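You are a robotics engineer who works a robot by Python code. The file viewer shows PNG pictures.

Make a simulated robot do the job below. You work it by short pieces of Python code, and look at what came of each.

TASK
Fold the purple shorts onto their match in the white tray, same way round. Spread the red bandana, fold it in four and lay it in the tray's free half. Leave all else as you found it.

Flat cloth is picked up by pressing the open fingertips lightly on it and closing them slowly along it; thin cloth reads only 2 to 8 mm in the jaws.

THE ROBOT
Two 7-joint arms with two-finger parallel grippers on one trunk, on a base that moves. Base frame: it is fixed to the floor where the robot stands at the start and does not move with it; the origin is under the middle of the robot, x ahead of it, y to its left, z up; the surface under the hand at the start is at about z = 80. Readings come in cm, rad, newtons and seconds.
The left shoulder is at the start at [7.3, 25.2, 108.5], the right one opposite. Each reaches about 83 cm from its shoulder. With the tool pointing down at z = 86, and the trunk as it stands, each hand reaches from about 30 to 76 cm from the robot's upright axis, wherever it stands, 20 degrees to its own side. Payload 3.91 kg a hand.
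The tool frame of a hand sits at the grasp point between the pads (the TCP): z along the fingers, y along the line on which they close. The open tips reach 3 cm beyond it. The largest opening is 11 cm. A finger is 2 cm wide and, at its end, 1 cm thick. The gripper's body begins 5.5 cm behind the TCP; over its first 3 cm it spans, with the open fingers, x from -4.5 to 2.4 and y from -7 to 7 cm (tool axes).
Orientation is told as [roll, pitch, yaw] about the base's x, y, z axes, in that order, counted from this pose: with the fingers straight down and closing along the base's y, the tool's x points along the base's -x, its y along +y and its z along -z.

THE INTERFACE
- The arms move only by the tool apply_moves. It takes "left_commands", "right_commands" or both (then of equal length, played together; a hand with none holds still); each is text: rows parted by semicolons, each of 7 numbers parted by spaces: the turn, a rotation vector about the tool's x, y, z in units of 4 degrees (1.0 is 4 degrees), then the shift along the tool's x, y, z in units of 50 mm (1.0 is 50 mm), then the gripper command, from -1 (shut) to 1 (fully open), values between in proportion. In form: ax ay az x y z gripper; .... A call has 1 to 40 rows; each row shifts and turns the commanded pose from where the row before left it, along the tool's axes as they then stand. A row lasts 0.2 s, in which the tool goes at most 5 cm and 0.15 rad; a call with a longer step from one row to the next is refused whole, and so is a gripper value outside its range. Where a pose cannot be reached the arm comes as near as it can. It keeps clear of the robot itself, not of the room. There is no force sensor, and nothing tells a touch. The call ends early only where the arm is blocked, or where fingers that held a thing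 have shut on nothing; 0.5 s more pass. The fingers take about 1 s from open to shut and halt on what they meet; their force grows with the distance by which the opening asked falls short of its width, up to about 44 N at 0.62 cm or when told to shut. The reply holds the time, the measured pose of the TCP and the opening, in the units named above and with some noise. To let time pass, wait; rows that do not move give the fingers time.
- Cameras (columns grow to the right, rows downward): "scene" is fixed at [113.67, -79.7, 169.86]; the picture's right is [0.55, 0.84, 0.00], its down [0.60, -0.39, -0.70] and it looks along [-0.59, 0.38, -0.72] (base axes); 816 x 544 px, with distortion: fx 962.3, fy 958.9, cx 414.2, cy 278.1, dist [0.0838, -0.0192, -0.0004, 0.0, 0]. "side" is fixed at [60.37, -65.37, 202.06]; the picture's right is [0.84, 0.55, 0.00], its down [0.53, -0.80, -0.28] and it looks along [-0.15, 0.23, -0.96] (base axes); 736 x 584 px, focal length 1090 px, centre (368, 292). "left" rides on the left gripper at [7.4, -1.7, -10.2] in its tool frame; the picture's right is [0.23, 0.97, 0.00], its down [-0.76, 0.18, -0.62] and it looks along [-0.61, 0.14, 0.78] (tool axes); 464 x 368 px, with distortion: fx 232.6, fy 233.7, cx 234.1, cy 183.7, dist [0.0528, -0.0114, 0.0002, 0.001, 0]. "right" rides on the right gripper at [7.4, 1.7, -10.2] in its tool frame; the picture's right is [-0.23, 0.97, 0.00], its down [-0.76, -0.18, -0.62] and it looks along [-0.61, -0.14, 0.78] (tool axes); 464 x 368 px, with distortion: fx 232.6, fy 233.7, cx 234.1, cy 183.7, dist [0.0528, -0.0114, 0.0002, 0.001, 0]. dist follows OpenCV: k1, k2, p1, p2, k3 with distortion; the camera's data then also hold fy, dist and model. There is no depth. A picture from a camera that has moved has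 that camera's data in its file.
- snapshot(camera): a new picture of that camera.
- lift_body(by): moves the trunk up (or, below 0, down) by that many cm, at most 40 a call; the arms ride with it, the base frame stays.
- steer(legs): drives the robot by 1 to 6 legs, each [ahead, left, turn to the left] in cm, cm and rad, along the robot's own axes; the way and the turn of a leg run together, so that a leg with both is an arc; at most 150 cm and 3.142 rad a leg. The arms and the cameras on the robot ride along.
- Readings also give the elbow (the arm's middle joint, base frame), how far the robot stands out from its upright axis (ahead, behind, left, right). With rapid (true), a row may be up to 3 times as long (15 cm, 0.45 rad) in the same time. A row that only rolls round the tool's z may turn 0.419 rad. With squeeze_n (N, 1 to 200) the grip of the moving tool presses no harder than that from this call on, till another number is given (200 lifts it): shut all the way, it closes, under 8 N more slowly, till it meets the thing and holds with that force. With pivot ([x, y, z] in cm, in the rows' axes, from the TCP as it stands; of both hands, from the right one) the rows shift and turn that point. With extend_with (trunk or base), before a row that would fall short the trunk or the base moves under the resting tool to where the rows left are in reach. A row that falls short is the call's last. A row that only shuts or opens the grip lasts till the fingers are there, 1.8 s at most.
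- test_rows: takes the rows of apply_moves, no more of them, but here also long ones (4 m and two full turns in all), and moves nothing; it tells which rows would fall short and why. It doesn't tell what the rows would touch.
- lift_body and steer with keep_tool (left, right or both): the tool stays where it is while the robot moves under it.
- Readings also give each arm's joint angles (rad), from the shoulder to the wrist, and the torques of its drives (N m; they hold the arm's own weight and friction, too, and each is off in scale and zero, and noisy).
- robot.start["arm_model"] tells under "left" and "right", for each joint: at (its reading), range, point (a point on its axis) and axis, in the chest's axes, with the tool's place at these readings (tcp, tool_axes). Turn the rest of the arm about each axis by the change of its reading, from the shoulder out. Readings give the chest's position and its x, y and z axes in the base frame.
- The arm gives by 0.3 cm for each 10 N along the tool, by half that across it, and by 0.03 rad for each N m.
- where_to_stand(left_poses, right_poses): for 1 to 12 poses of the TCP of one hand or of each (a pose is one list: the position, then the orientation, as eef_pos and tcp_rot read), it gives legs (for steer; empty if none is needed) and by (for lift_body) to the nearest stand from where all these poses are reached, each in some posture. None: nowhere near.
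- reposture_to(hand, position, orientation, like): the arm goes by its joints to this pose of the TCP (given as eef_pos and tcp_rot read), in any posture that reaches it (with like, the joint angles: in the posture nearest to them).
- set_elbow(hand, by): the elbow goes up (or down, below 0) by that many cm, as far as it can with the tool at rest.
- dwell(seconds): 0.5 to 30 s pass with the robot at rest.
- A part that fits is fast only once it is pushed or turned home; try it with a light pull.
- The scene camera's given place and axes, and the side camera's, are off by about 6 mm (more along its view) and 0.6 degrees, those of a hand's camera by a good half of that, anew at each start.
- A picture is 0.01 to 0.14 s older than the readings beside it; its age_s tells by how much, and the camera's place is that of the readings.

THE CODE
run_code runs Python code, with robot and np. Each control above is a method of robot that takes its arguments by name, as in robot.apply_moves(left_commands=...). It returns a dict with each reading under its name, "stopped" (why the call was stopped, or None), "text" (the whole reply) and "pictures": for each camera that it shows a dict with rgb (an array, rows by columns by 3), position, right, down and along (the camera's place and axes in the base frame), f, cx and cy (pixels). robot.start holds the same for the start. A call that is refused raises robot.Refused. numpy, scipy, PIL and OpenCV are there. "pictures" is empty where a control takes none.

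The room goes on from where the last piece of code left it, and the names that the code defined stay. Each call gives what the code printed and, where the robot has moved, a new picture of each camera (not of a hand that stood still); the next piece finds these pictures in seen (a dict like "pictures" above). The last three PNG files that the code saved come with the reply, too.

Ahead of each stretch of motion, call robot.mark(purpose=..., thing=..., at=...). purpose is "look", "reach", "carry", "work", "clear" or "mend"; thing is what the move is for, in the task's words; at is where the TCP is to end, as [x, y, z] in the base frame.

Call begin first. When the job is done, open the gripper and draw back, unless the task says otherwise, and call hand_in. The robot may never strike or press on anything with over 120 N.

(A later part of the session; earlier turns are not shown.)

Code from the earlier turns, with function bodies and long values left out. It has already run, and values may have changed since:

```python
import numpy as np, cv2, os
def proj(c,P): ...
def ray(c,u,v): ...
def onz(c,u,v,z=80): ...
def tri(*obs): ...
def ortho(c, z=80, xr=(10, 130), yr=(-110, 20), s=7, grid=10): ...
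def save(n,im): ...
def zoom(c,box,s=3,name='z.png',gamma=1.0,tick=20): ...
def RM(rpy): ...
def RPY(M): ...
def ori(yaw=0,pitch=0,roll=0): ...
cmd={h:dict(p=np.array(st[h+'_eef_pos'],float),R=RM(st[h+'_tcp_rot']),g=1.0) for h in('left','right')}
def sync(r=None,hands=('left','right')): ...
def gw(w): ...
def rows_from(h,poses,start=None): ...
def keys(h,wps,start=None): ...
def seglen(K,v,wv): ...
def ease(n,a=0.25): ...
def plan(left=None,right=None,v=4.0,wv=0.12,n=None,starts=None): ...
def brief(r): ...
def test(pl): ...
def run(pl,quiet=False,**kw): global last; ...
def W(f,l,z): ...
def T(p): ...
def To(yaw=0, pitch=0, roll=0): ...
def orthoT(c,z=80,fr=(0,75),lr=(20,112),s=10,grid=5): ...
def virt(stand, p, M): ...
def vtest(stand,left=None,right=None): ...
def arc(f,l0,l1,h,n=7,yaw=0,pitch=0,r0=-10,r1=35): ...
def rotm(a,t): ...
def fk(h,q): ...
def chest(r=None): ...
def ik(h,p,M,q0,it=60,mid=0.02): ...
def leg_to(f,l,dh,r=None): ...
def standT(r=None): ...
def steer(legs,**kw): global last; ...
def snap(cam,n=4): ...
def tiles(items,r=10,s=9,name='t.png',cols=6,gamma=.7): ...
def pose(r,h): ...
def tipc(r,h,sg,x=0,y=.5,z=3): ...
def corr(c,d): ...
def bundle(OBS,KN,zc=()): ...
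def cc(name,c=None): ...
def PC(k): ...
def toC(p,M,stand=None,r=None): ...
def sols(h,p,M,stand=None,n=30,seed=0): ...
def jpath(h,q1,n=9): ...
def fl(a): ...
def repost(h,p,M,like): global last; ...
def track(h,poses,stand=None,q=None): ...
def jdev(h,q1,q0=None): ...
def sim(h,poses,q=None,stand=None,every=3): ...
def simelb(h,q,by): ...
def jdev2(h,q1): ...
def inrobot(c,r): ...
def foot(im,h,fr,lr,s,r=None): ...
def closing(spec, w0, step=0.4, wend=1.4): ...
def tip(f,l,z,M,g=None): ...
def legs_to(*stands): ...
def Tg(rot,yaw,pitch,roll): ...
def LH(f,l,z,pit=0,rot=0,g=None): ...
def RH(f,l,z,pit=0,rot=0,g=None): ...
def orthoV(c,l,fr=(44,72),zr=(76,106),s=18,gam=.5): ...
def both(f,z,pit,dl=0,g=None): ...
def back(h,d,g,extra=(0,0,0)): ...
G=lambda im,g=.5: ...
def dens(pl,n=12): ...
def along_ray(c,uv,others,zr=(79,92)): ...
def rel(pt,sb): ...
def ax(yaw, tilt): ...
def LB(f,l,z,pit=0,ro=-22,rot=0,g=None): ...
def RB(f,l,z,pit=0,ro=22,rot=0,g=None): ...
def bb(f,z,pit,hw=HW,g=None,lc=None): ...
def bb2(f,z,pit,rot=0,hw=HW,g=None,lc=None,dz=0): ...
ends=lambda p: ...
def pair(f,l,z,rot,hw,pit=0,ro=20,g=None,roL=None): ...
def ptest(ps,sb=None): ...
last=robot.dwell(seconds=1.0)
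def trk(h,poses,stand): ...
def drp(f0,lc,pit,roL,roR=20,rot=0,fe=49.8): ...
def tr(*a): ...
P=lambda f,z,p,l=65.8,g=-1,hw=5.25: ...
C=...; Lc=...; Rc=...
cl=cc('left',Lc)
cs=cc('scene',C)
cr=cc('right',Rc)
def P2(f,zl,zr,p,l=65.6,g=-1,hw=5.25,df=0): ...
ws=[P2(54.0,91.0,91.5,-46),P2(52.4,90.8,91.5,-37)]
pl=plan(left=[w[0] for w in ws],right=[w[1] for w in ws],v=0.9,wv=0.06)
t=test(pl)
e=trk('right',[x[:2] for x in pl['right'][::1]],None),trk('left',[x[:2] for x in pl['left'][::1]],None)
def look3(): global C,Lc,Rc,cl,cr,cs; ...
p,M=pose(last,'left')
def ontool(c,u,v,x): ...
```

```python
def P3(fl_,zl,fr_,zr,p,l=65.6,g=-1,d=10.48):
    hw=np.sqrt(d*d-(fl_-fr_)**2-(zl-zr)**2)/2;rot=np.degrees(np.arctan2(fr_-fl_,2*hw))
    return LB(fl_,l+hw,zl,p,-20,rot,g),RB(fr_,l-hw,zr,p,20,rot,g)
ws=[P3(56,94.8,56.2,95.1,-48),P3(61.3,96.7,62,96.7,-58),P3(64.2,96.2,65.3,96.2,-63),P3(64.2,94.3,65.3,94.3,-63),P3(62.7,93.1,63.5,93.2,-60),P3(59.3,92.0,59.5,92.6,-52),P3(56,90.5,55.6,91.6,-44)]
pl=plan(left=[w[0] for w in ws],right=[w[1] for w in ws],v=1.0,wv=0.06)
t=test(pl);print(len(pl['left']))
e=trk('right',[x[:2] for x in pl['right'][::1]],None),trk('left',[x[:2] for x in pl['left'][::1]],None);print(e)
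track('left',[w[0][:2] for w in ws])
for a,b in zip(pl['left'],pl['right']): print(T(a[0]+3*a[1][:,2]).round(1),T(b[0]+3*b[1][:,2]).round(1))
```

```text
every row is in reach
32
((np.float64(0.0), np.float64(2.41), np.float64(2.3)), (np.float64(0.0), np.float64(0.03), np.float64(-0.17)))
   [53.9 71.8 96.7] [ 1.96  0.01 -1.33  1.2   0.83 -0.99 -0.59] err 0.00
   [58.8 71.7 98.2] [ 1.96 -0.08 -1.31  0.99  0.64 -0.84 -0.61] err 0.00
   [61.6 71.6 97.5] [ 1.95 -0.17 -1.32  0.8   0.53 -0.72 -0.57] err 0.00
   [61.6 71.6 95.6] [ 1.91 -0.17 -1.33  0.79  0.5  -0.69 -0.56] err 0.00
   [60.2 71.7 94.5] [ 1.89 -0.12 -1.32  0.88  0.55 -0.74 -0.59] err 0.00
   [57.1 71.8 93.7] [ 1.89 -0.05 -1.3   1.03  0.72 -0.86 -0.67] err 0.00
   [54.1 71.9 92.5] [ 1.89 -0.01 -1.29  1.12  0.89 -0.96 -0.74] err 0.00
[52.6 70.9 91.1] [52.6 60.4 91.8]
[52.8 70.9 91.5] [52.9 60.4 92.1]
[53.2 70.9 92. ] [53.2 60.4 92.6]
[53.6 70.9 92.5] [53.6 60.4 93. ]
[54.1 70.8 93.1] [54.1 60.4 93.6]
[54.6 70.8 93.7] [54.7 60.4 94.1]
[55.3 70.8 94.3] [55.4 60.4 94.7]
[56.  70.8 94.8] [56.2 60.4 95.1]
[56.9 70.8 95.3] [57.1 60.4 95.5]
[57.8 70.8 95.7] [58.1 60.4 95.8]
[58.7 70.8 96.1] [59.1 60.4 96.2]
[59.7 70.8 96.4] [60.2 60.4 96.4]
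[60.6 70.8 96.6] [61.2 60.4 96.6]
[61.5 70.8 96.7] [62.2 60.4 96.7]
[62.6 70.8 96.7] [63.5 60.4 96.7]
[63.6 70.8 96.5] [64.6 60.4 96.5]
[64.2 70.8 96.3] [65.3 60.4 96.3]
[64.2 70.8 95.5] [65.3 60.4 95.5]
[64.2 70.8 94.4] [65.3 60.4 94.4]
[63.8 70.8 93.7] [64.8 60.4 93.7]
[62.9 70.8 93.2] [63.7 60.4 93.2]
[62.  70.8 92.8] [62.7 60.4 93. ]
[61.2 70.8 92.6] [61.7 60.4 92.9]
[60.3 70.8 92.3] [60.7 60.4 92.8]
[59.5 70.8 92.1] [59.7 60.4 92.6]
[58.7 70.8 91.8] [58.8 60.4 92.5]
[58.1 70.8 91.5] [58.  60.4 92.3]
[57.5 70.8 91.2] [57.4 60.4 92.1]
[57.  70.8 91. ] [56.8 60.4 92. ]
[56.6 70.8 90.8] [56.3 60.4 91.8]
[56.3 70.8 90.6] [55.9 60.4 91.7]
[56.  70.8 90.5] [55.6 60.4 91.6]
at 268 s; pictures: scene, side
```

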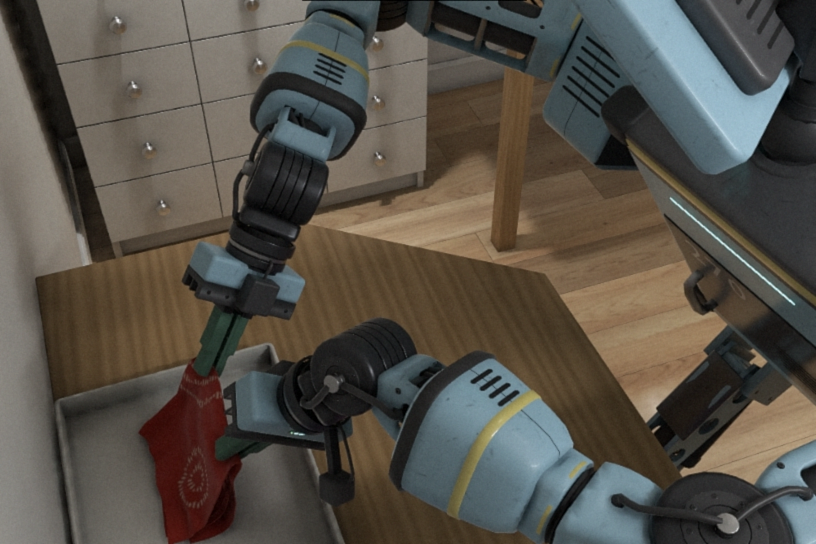

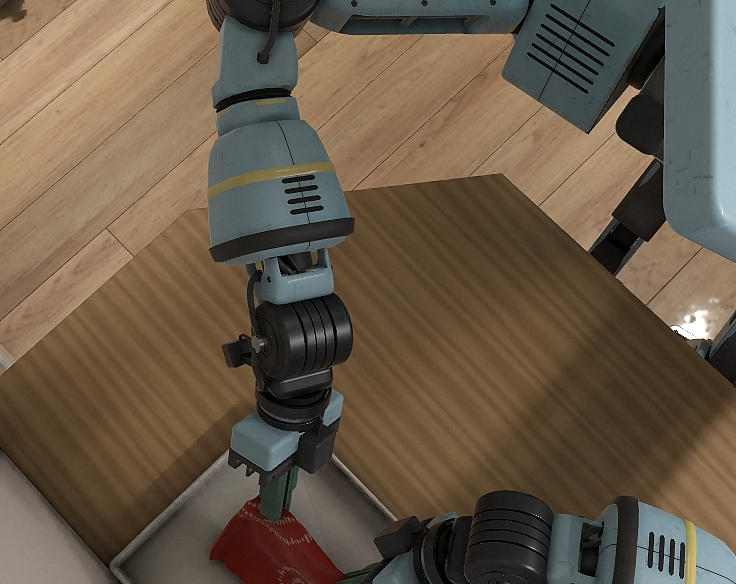

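```python
ws=[P3(56,94.8,56.2,95.1,-48),P3(61.3,96.7,62,96.7,-58),P3(64.2,96.0,65.3,96.0,-63)]
pl=plan(left=[w[0] for w in ws],right=[w[1] for w in ws],v=1.3,wv=0.07)
robot.mark(purpose='mend',thing='red bandana',at=list(map(float,W(62,65.6,97.5))))
r=run(pl)
print(T(tipc(last,'left',0)).round(2),T(tipc(last,'right',0)).round(2))
Lc=snap('left',6);zoom(Lc,(30,0,290,230),4,'l.png',0.6)
Rc=snap('right',6);zoom(Rc,(200,0,440,220),4,'r.png',0.7)
C=snap('scene',6);zoom(C,(20,335,200,544),5,'c.png',0.6)
cl=cc('left',Lc);cs=cc('scene',C);cr=cc('right',Rc)
```

```text
t 270.8 stopped: None base [75.12, -0.57, -1.625] chest [74.86, -6.26, 109.43]
  left [57.21, -75.06, 97.28] [ 64.5  -8.8 156.1] w 0.36 err [0.01 0.07 0.  ] q [2.04, -0.152, -1.543, 0.812, 0.651, -0.663, -0.429] elb [90.02, -41.32, 106.21]
  right [44.77, -73.83, 97.26] [-64.6  -8.9  12.2] w 0.34 err [ 0.04 -0.01 -0.02] q [-0.808, 2.367, 1.121, 1.452, 0.843, -0.302, -0.379] elb [26.8, -30.4, 112.79]
[64.13 70.81 96.  ] [65.3  60.43 95.99]
at 271 s; pictures: scene, right, left, side, l.png, r.png, c.png
```

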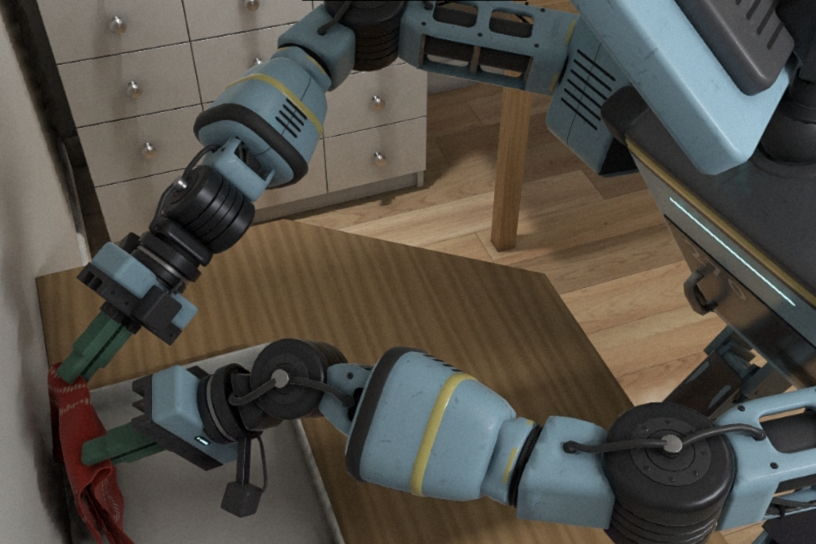

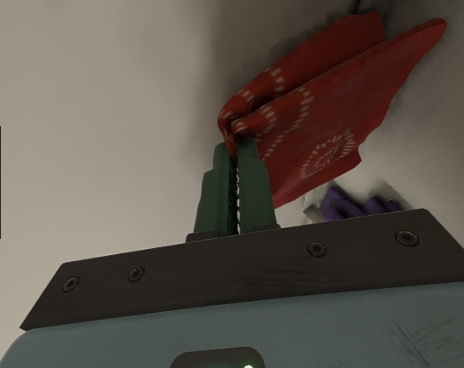

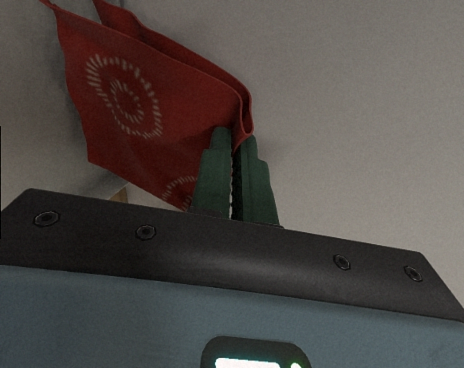

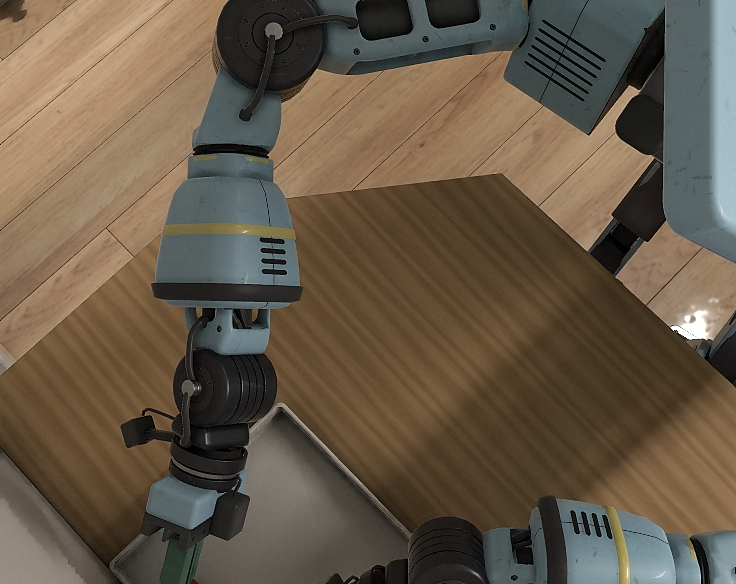

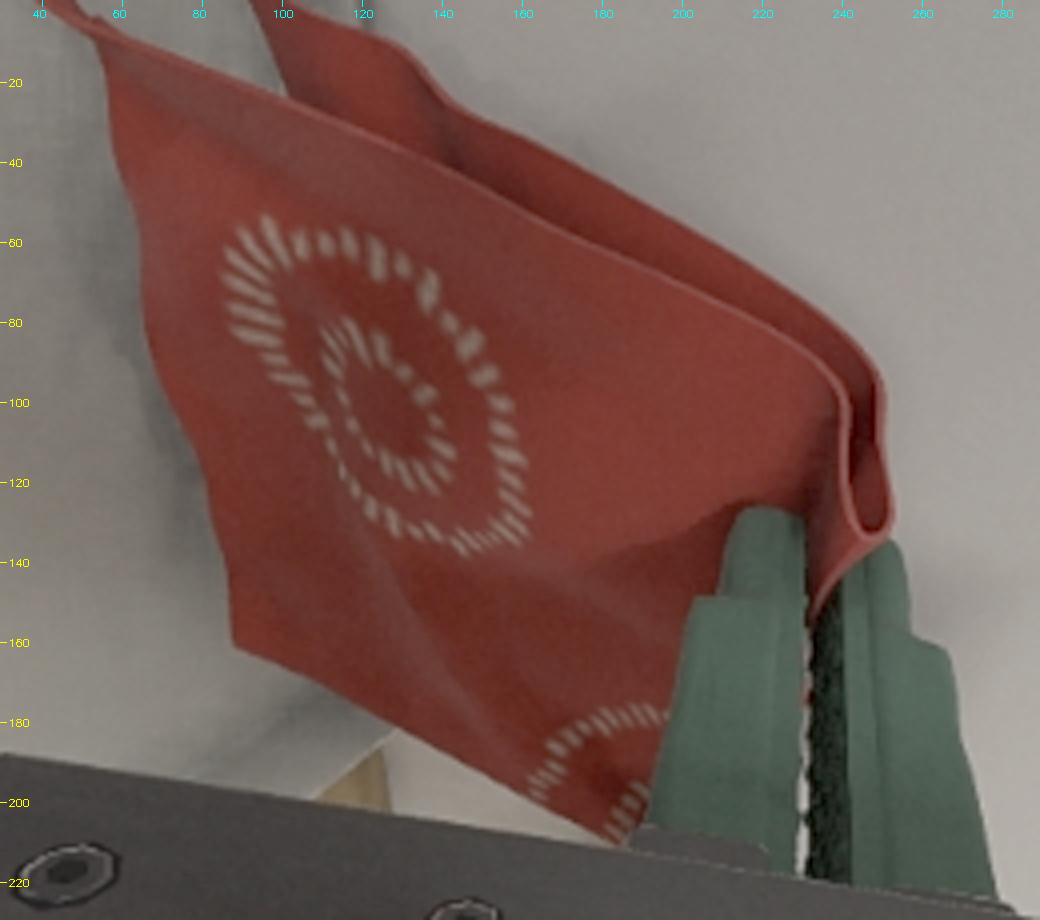

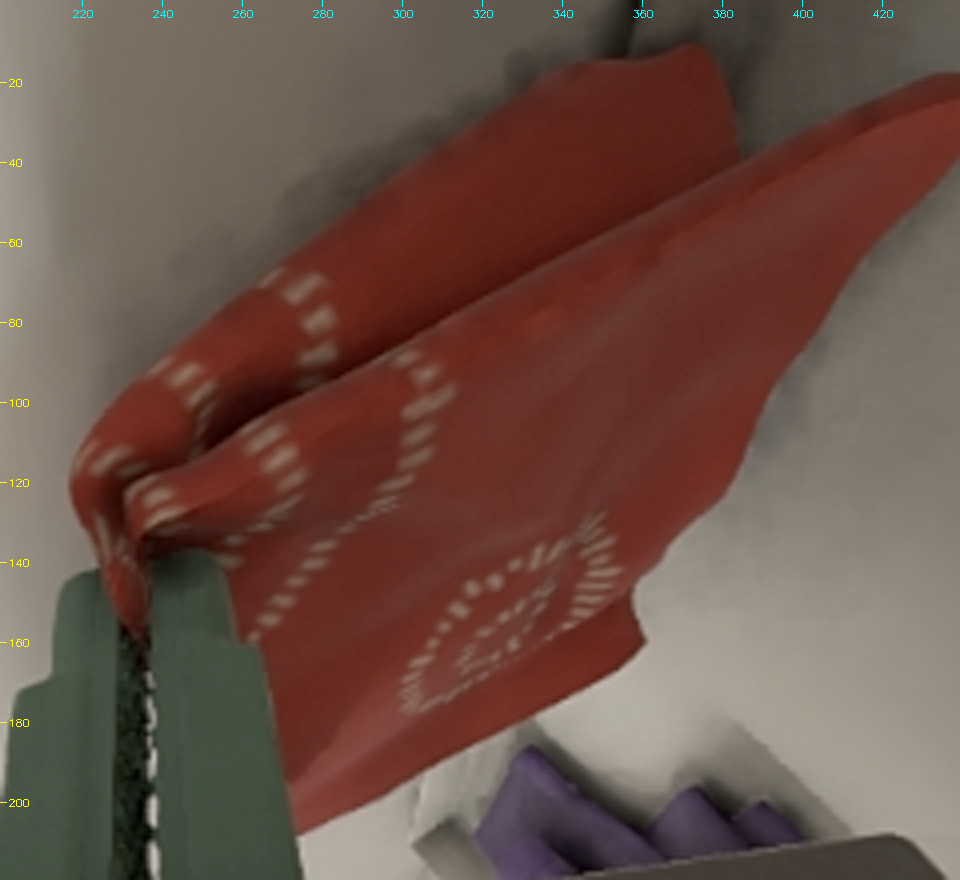

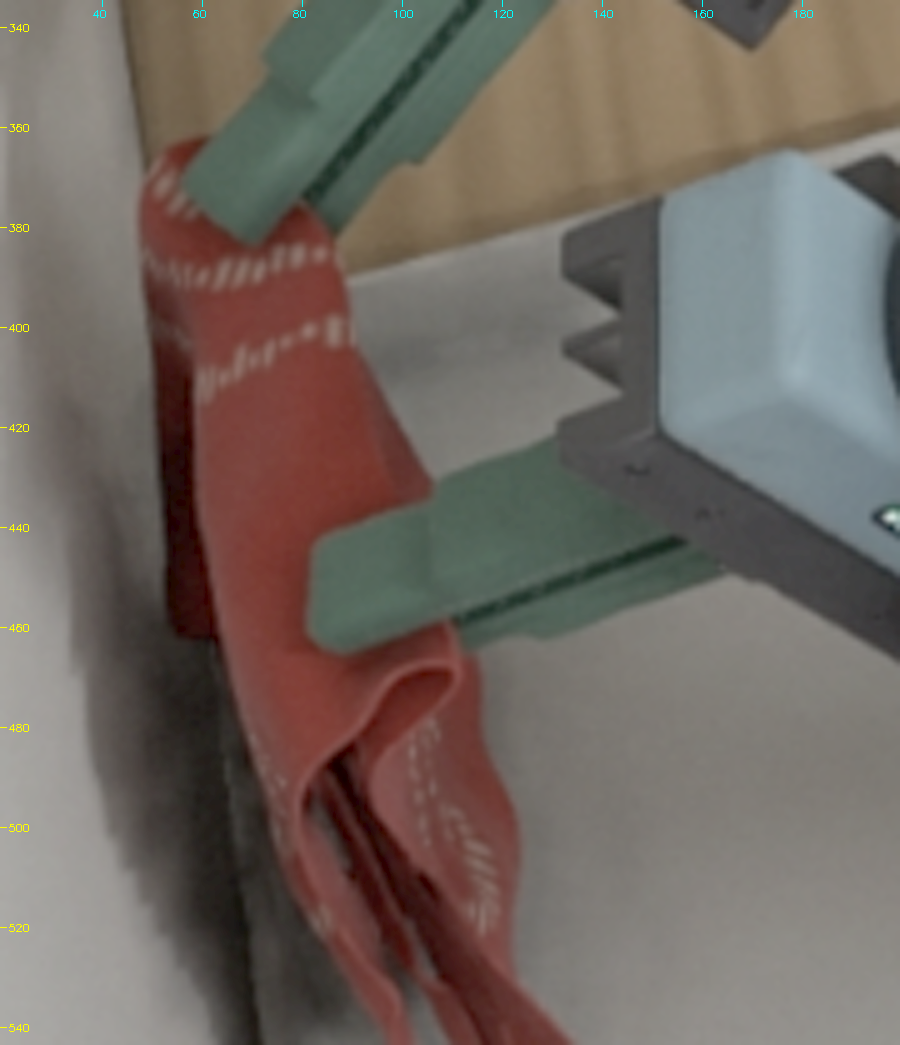

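```python
tr((cl,88,161),(cr,446,24))
ws=[P3(63.7,94.7,65.1,94.5,-63),P3(62.3,93.6,63.5,93.4,-60),P3(59.1,92.3,59.5,92.7,-52),P3(55.8,90.5,55.2,91.6,-43)]
pl=plan(left=[w[0] for w in ws],right=[w[1] for w in ws],v=1.0,wv=0.06)
t=test(pl)
if 'every row' in t['text']:
    robot.mark(purpose='carry',thing='red bandana',at=list(map(float,W(53.5,65.6,93))))
    r=run(pl);look3()
```

```text
[63.4 58.4 82.2] [0.32 0.32]
every row is in reach
t 274.6 stopped: None base [75.12, -0.57, -1.625] chest [74.87, -6.28, 109.35]
  left [59.14, -67.62, 92.63] [ 44.8 -14.2 150.7] w 0.34 err [-0.01  0.1   0.07] q [2.019, 0.019, -1.504, 1.119, 1.073, -0.857, -0.679] elb [95.49, -42.5, 105.52]
  right [47.1, -64.4, 93.67] [-44.8 -14.5  -1.2] w 0.34 err [-0.02  0.03  0.01] q [-0.709, 2.286, 1.084, 1.785, 1.061, -0.684, -0.253] elb [24.91, -28.01, 114.6]
[55.71 70.78 90.57] [55.18 60.38 91.61]
at 275 s; pictures: scene, right, left, side, l.png, r.png, c.png
```

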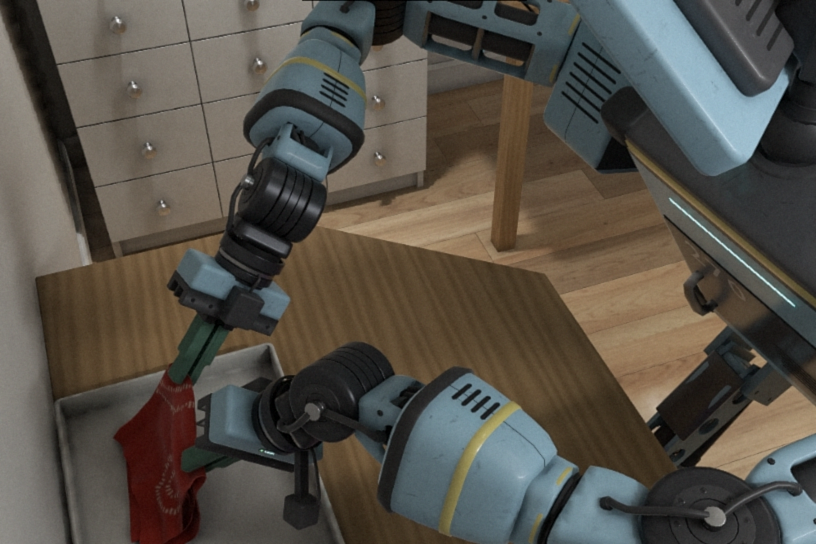

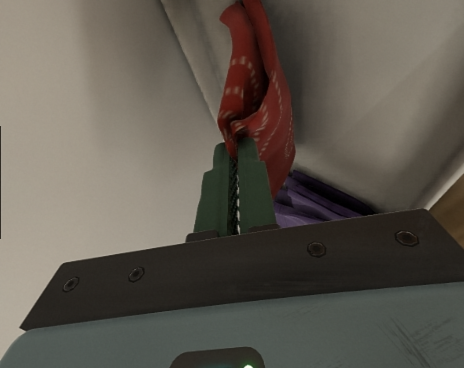

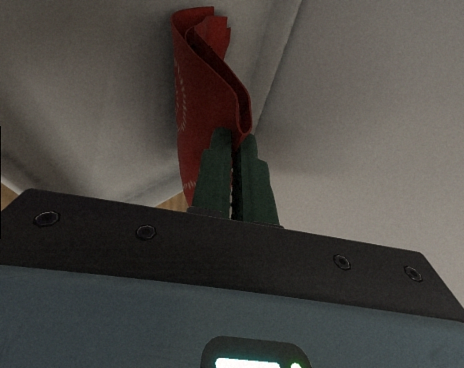

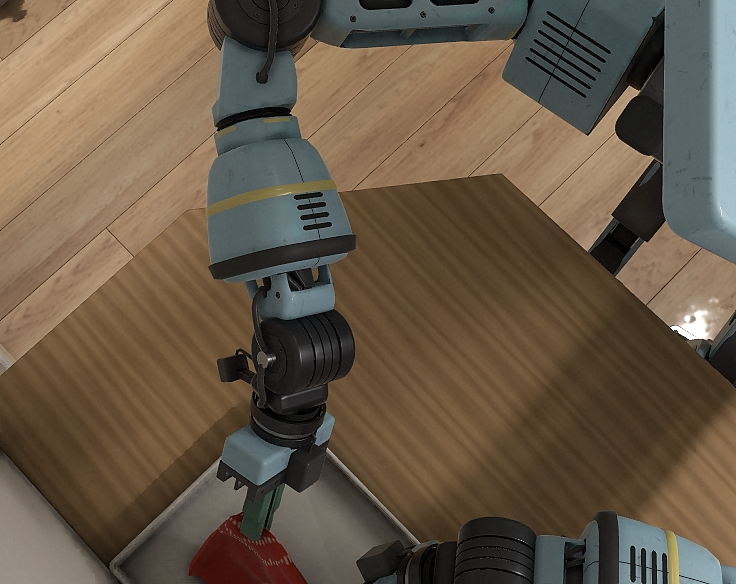

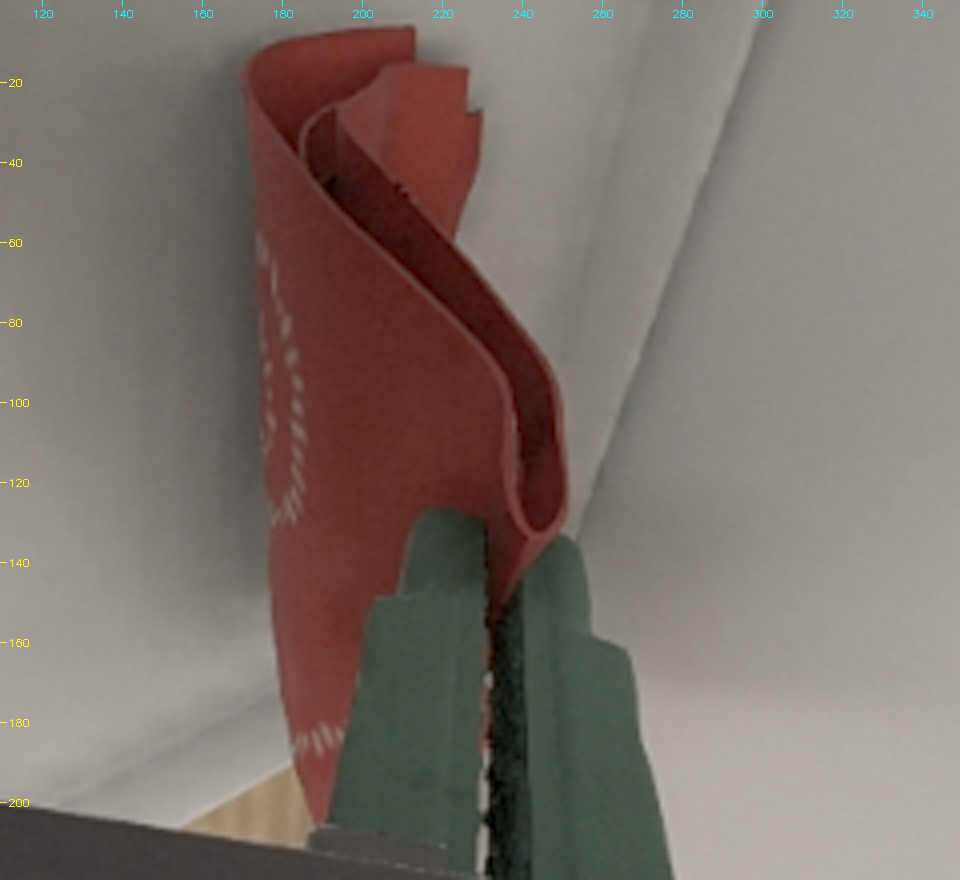

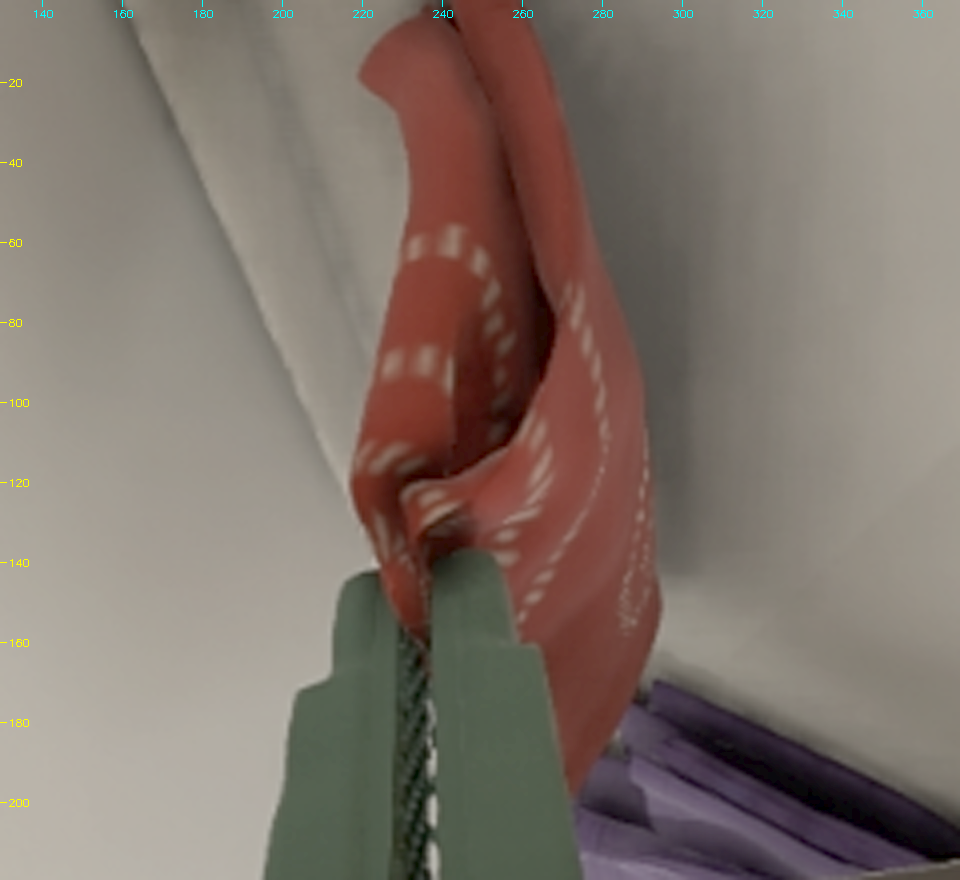

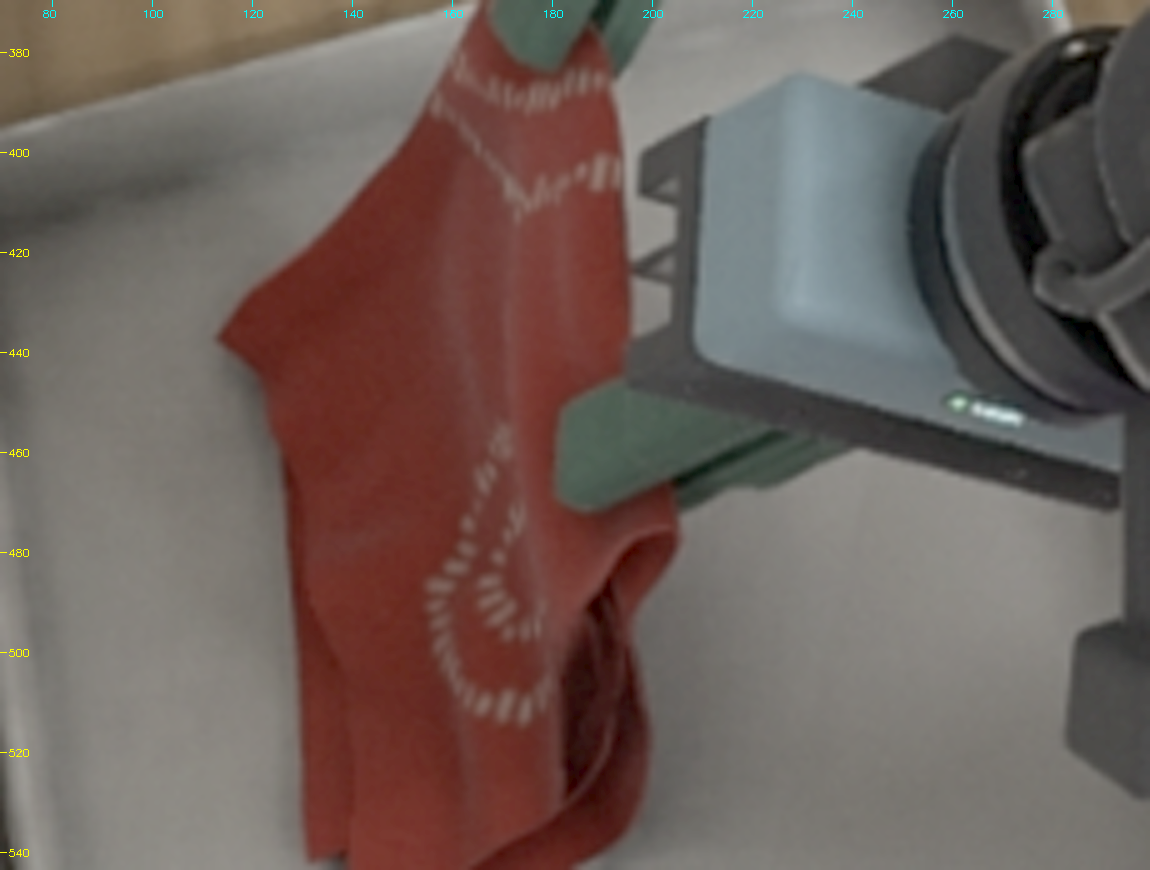

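```python
for uv in[(213,6),(226,16),(230,27)]: print(T(onz(cl,*uv,79.9)).round(1))
def rimclear(h,p,M,w):
    best=99
    for sx in(-1,1):
        for sy in(-1,1):
            for sz in np.arange(3,-5.6,-.25):
                y=sy*(w/2+(1.0 if sz>0.2 else 1.5));q=T(p+M@np.array([sx,y,sz]))
                d=np.hypot(max(43.5-q[0],0,q[0]-44.4),max(q[2]-83.2,0));best=min(best,d)
    for sx in(-4.5,2.4):
        for sy in np.arange(-7,7.1,.5):
            for sz in(-5.5,-8.5):
                q=T(p+M@np.array([sx,sy,sz]));d=np.hypot(max(43.5-q[0],0,q[0]-44.4),max(q[2]-83.2,0));best=min(best,d,q[2]-79.8)
    return round(best,2)
for f,z,pt in[(48.5,82.4,-38),(48.5,82.0,-35),(48.8,82.2,-40),(48.3,82.0,-32)]:
    a=P(f,z,pt,l=65.6);print(f,z,pt,[rimclear('left',a[0][0],a[0][1],w) for w in(0.35,1.6,2.2)])
ws=[P3(52.4,87.6,52.3,88.1,-42),P3(50.1,85.0,50.1,85.2,-40),P3(48.6,82.3,48.6,82.3,-37)]
pl=plan(left=[w[0] for w in ws],right=[w[1] for w in ws],v=1.0,wv=0.06)
t=test(pl);cle=min(rimclear(h,x[0],x[1],0.35) for h in pl for x in pl[h]);print(cle)
if 'every row' in t['text'] and cle>0.6:
    robot.mark(purpose='carry',thing='red bandana',at=list(map(float,W(47,65.6,84.5))))
    r=run(pl);look3()
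```

```text
[61.7 72.2 79.9]
[63.2 71.3 79.9]
[63.8 70.3 79.9]
48.5 82.4 -38 [np.float64(1.06), np.float64(0.44), np.float64(0.14)]
48.5 82.0 -35 [np.float64(1.0), np.float64(0.38), np.float64(0.09)]
48.8 82.2 -40 [np.float64(1.05), np.float64(0.43), np.float64(0.13)]
48.3 82.0 -32 [np.float64(1.0), np.float64(0.38), np.float64(0.1)]
every row is in reach
1.14
t 277.8 stopped: None base [75.12, -0.57, -1.625] chest [74.86, -6.25, 109.38]
  left [60.55, -60.75, 84.57] [ 38.9 -15.5 155.5] w 0.34 err [0.01 0.07 0.02] q [1.904, 0.103, -1.583, 1.393, 0.887, -0.937, -0.367] elb [98.4, -42.21, 101.5]
  right [48.32, -58.13, 84.63] [-38.9 -16.1   0.7] w 0.34 err [0.03 0.08 0.08] q [-0.848, 2.217, 1.038, 1.934, 0.881, -0.641, -0.129] elb [23.29, -26.94, 110.91]
[48.54 70.84 82.32] [48.51 60.4  82.39]
at 278 s; pictures: scene, right, left, side, l.png, r.png, c.png
```

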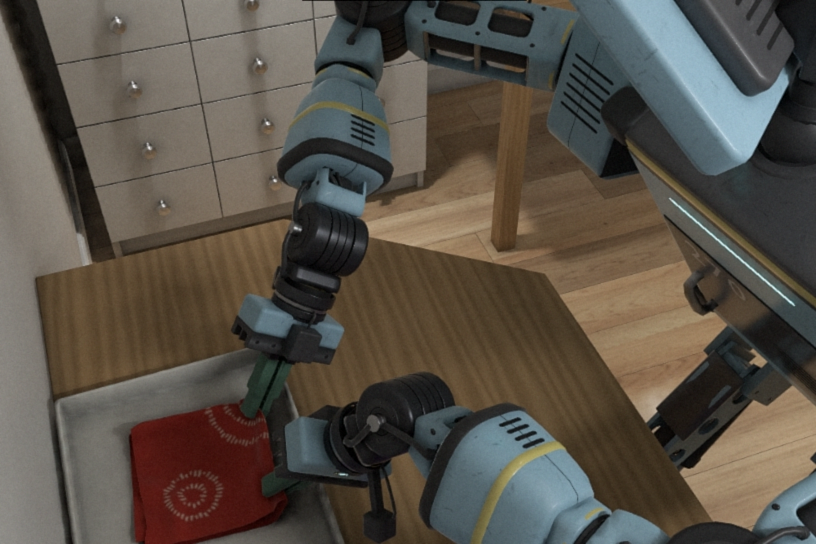

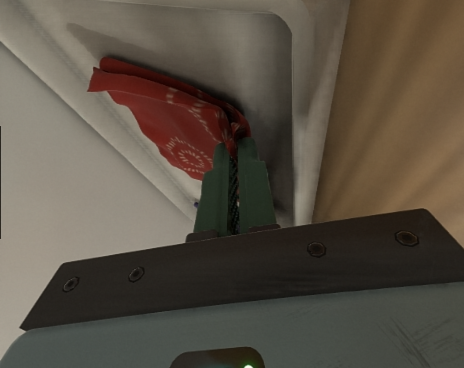

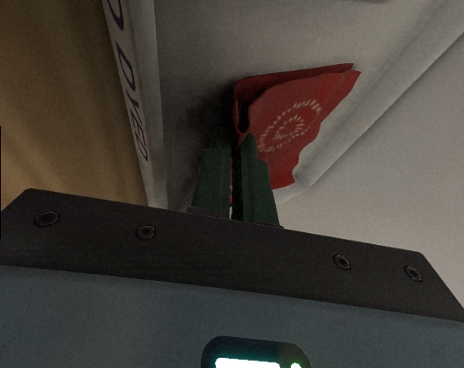

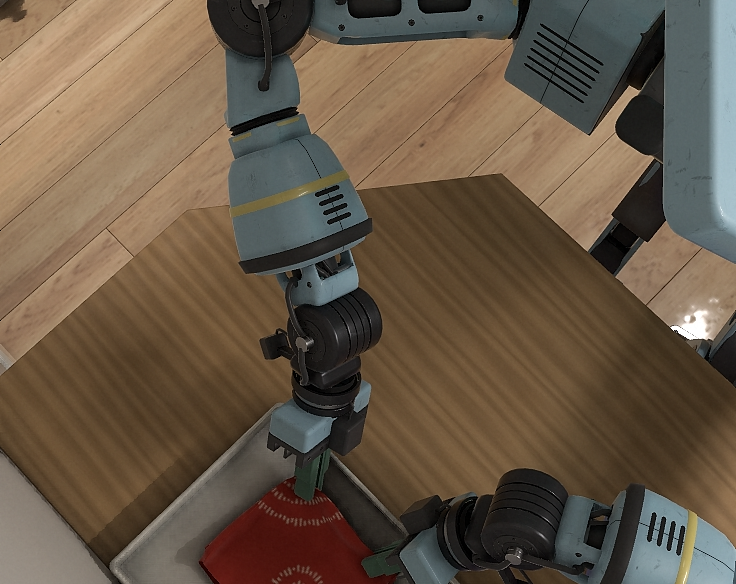

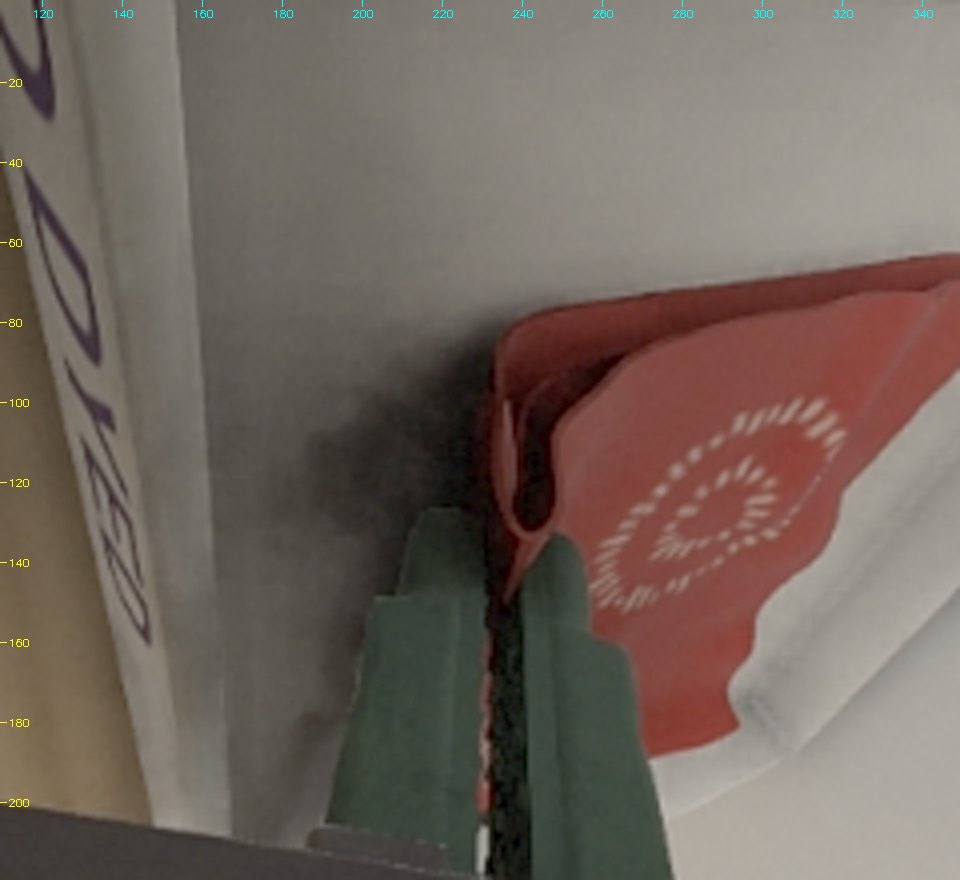

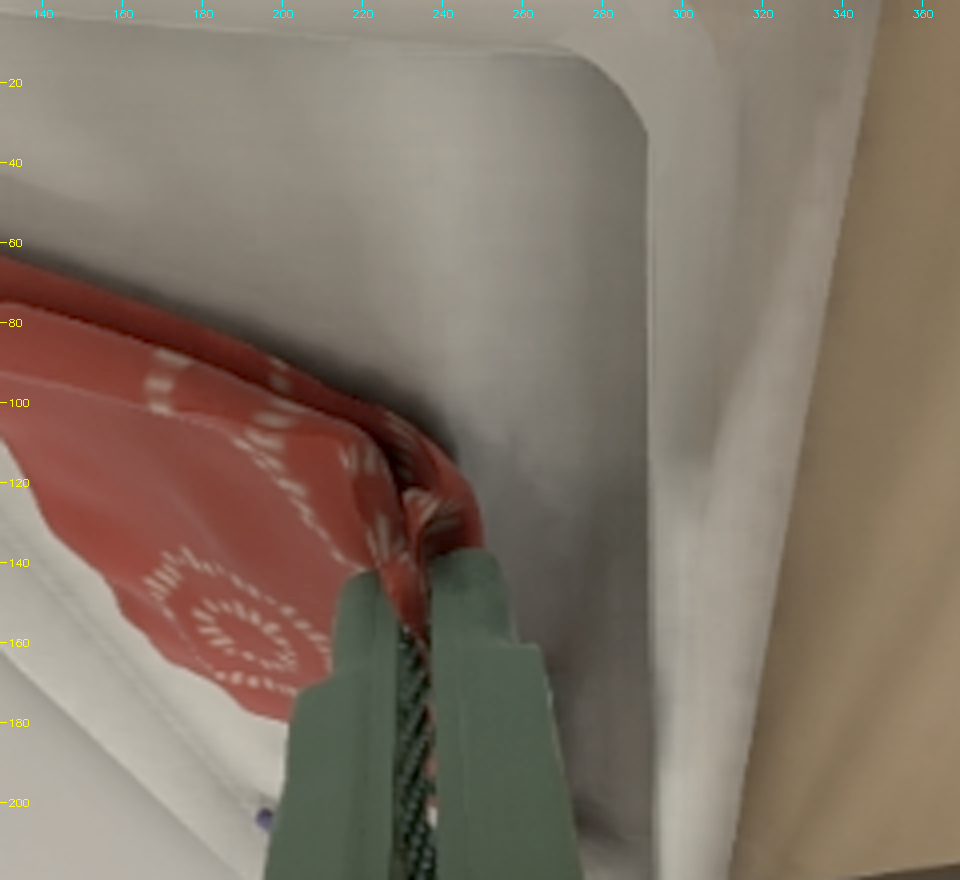

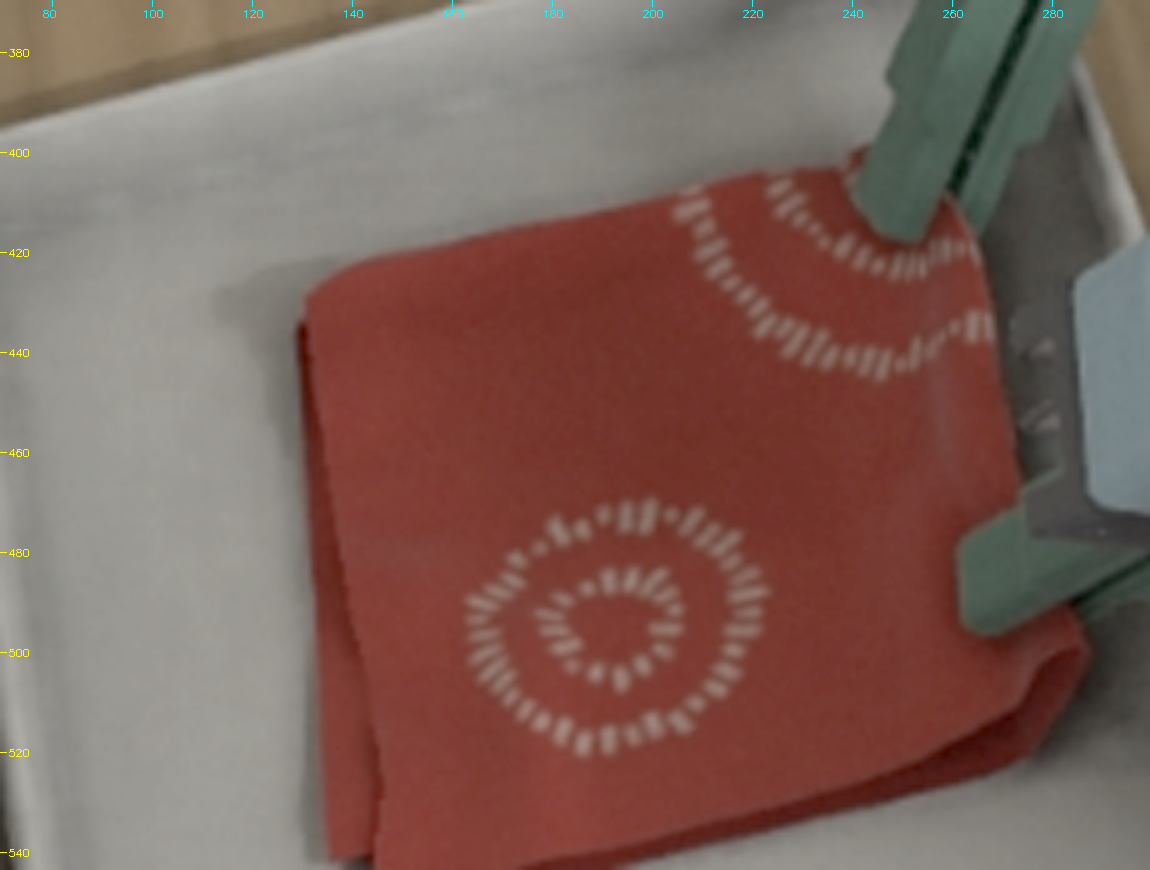

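```python
robot.mark(purpose='clear',thing='red bandana',at=list(map(float,W(41,65.6,97))))
g=gw(1.6)
pl0={h:[(cmd[h]['p']+W(0.1*k,0,0.03*k),cmd[h]['R'],g) for k in(1,2,2)] for h in('left','right')}
st=ends(pl0)
def bk(h,d,g,extra=(0,0,0)): return (st[h]['p']-d*st[h]['R'][:,2]+W(*extra),st[h]['R'],g)
fin=pair(42,65.6,95,0,10,pit=-22,g=gw(5))
pl1=plan(left=[bk('left',3.0,gw(1.8),(0,0,.2)),bk('left',6,gw(2.4),(0.3,0,1.2)),fin[0]],right=[bk('right',3.0,gw(1.8),(0,0,.2)),bk('right',6,gw(2.4),(0.3,0,1.2)),fin[1]],v=1.5,wv=0.08,starts=st)
pl={h:pl0[h]+pl1[h] for h in pl0}
wg=lambda g:(g+1)/2*11
t=test(pl);cle=[rimclear(h,x[0],x[1],wg(x[2])) for h in pl for x in pl[h]];print(min(cle),len(pl['left']),wg(g))
if 'every row' in t['text'] and min(cle)>0.45:
    r=run(pl)
    print(T(tipc(last,'left',0)).round(2),T(tipc(last,'right',0)).round(2))
    C=snap('scene',6);zoom(C,(90,370,320,544),5,'c.png',0.6)
    Lc=snap('left',6);Rc=snap('right',6)
    cl=cc('left',Lc);cs=cc('scene',C);cr=cc('right',Rc)
    save('a.png',G(orthoT(cl,80.6,(40,72),(48,84),24,grid=2),0.7))
    save('b.png',G(orthoT(cr,80.6,(40,72),(50,106),18,grid=2),0.7))
```

```text
every row is in reach
0.62 16 1.6000000000000005
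t 281.4 stopped: None base [75.12, -0.57, -1.625] chest [74.88, -6.26, 109.45]
  left [66.45, -55.92, 97.66] [ 23.1 -18.3 160.4] w 4.85 err [0.01 0.06 0.05] q [2.107, 0.255, -1.393, 1.599, 1.361, -1.285, -0.431] elb [103.41, -42.71, 108.79]
  right [44.85, -51.3, 97.67] [-23.2 -18.5  -4.3] w 4.85 err [-0.02  0.1   0.06] q [-0.468, 2.03, 1.073, 2.039, 1.658, -0.984, -0.588] elb [20.11, -19.91, 116.4]
[41.93 75.61 95.04] [41.91 55.56 95.06]
at 281 s; pictures: scene, right, left, side, c.png, a.png, b.png
```

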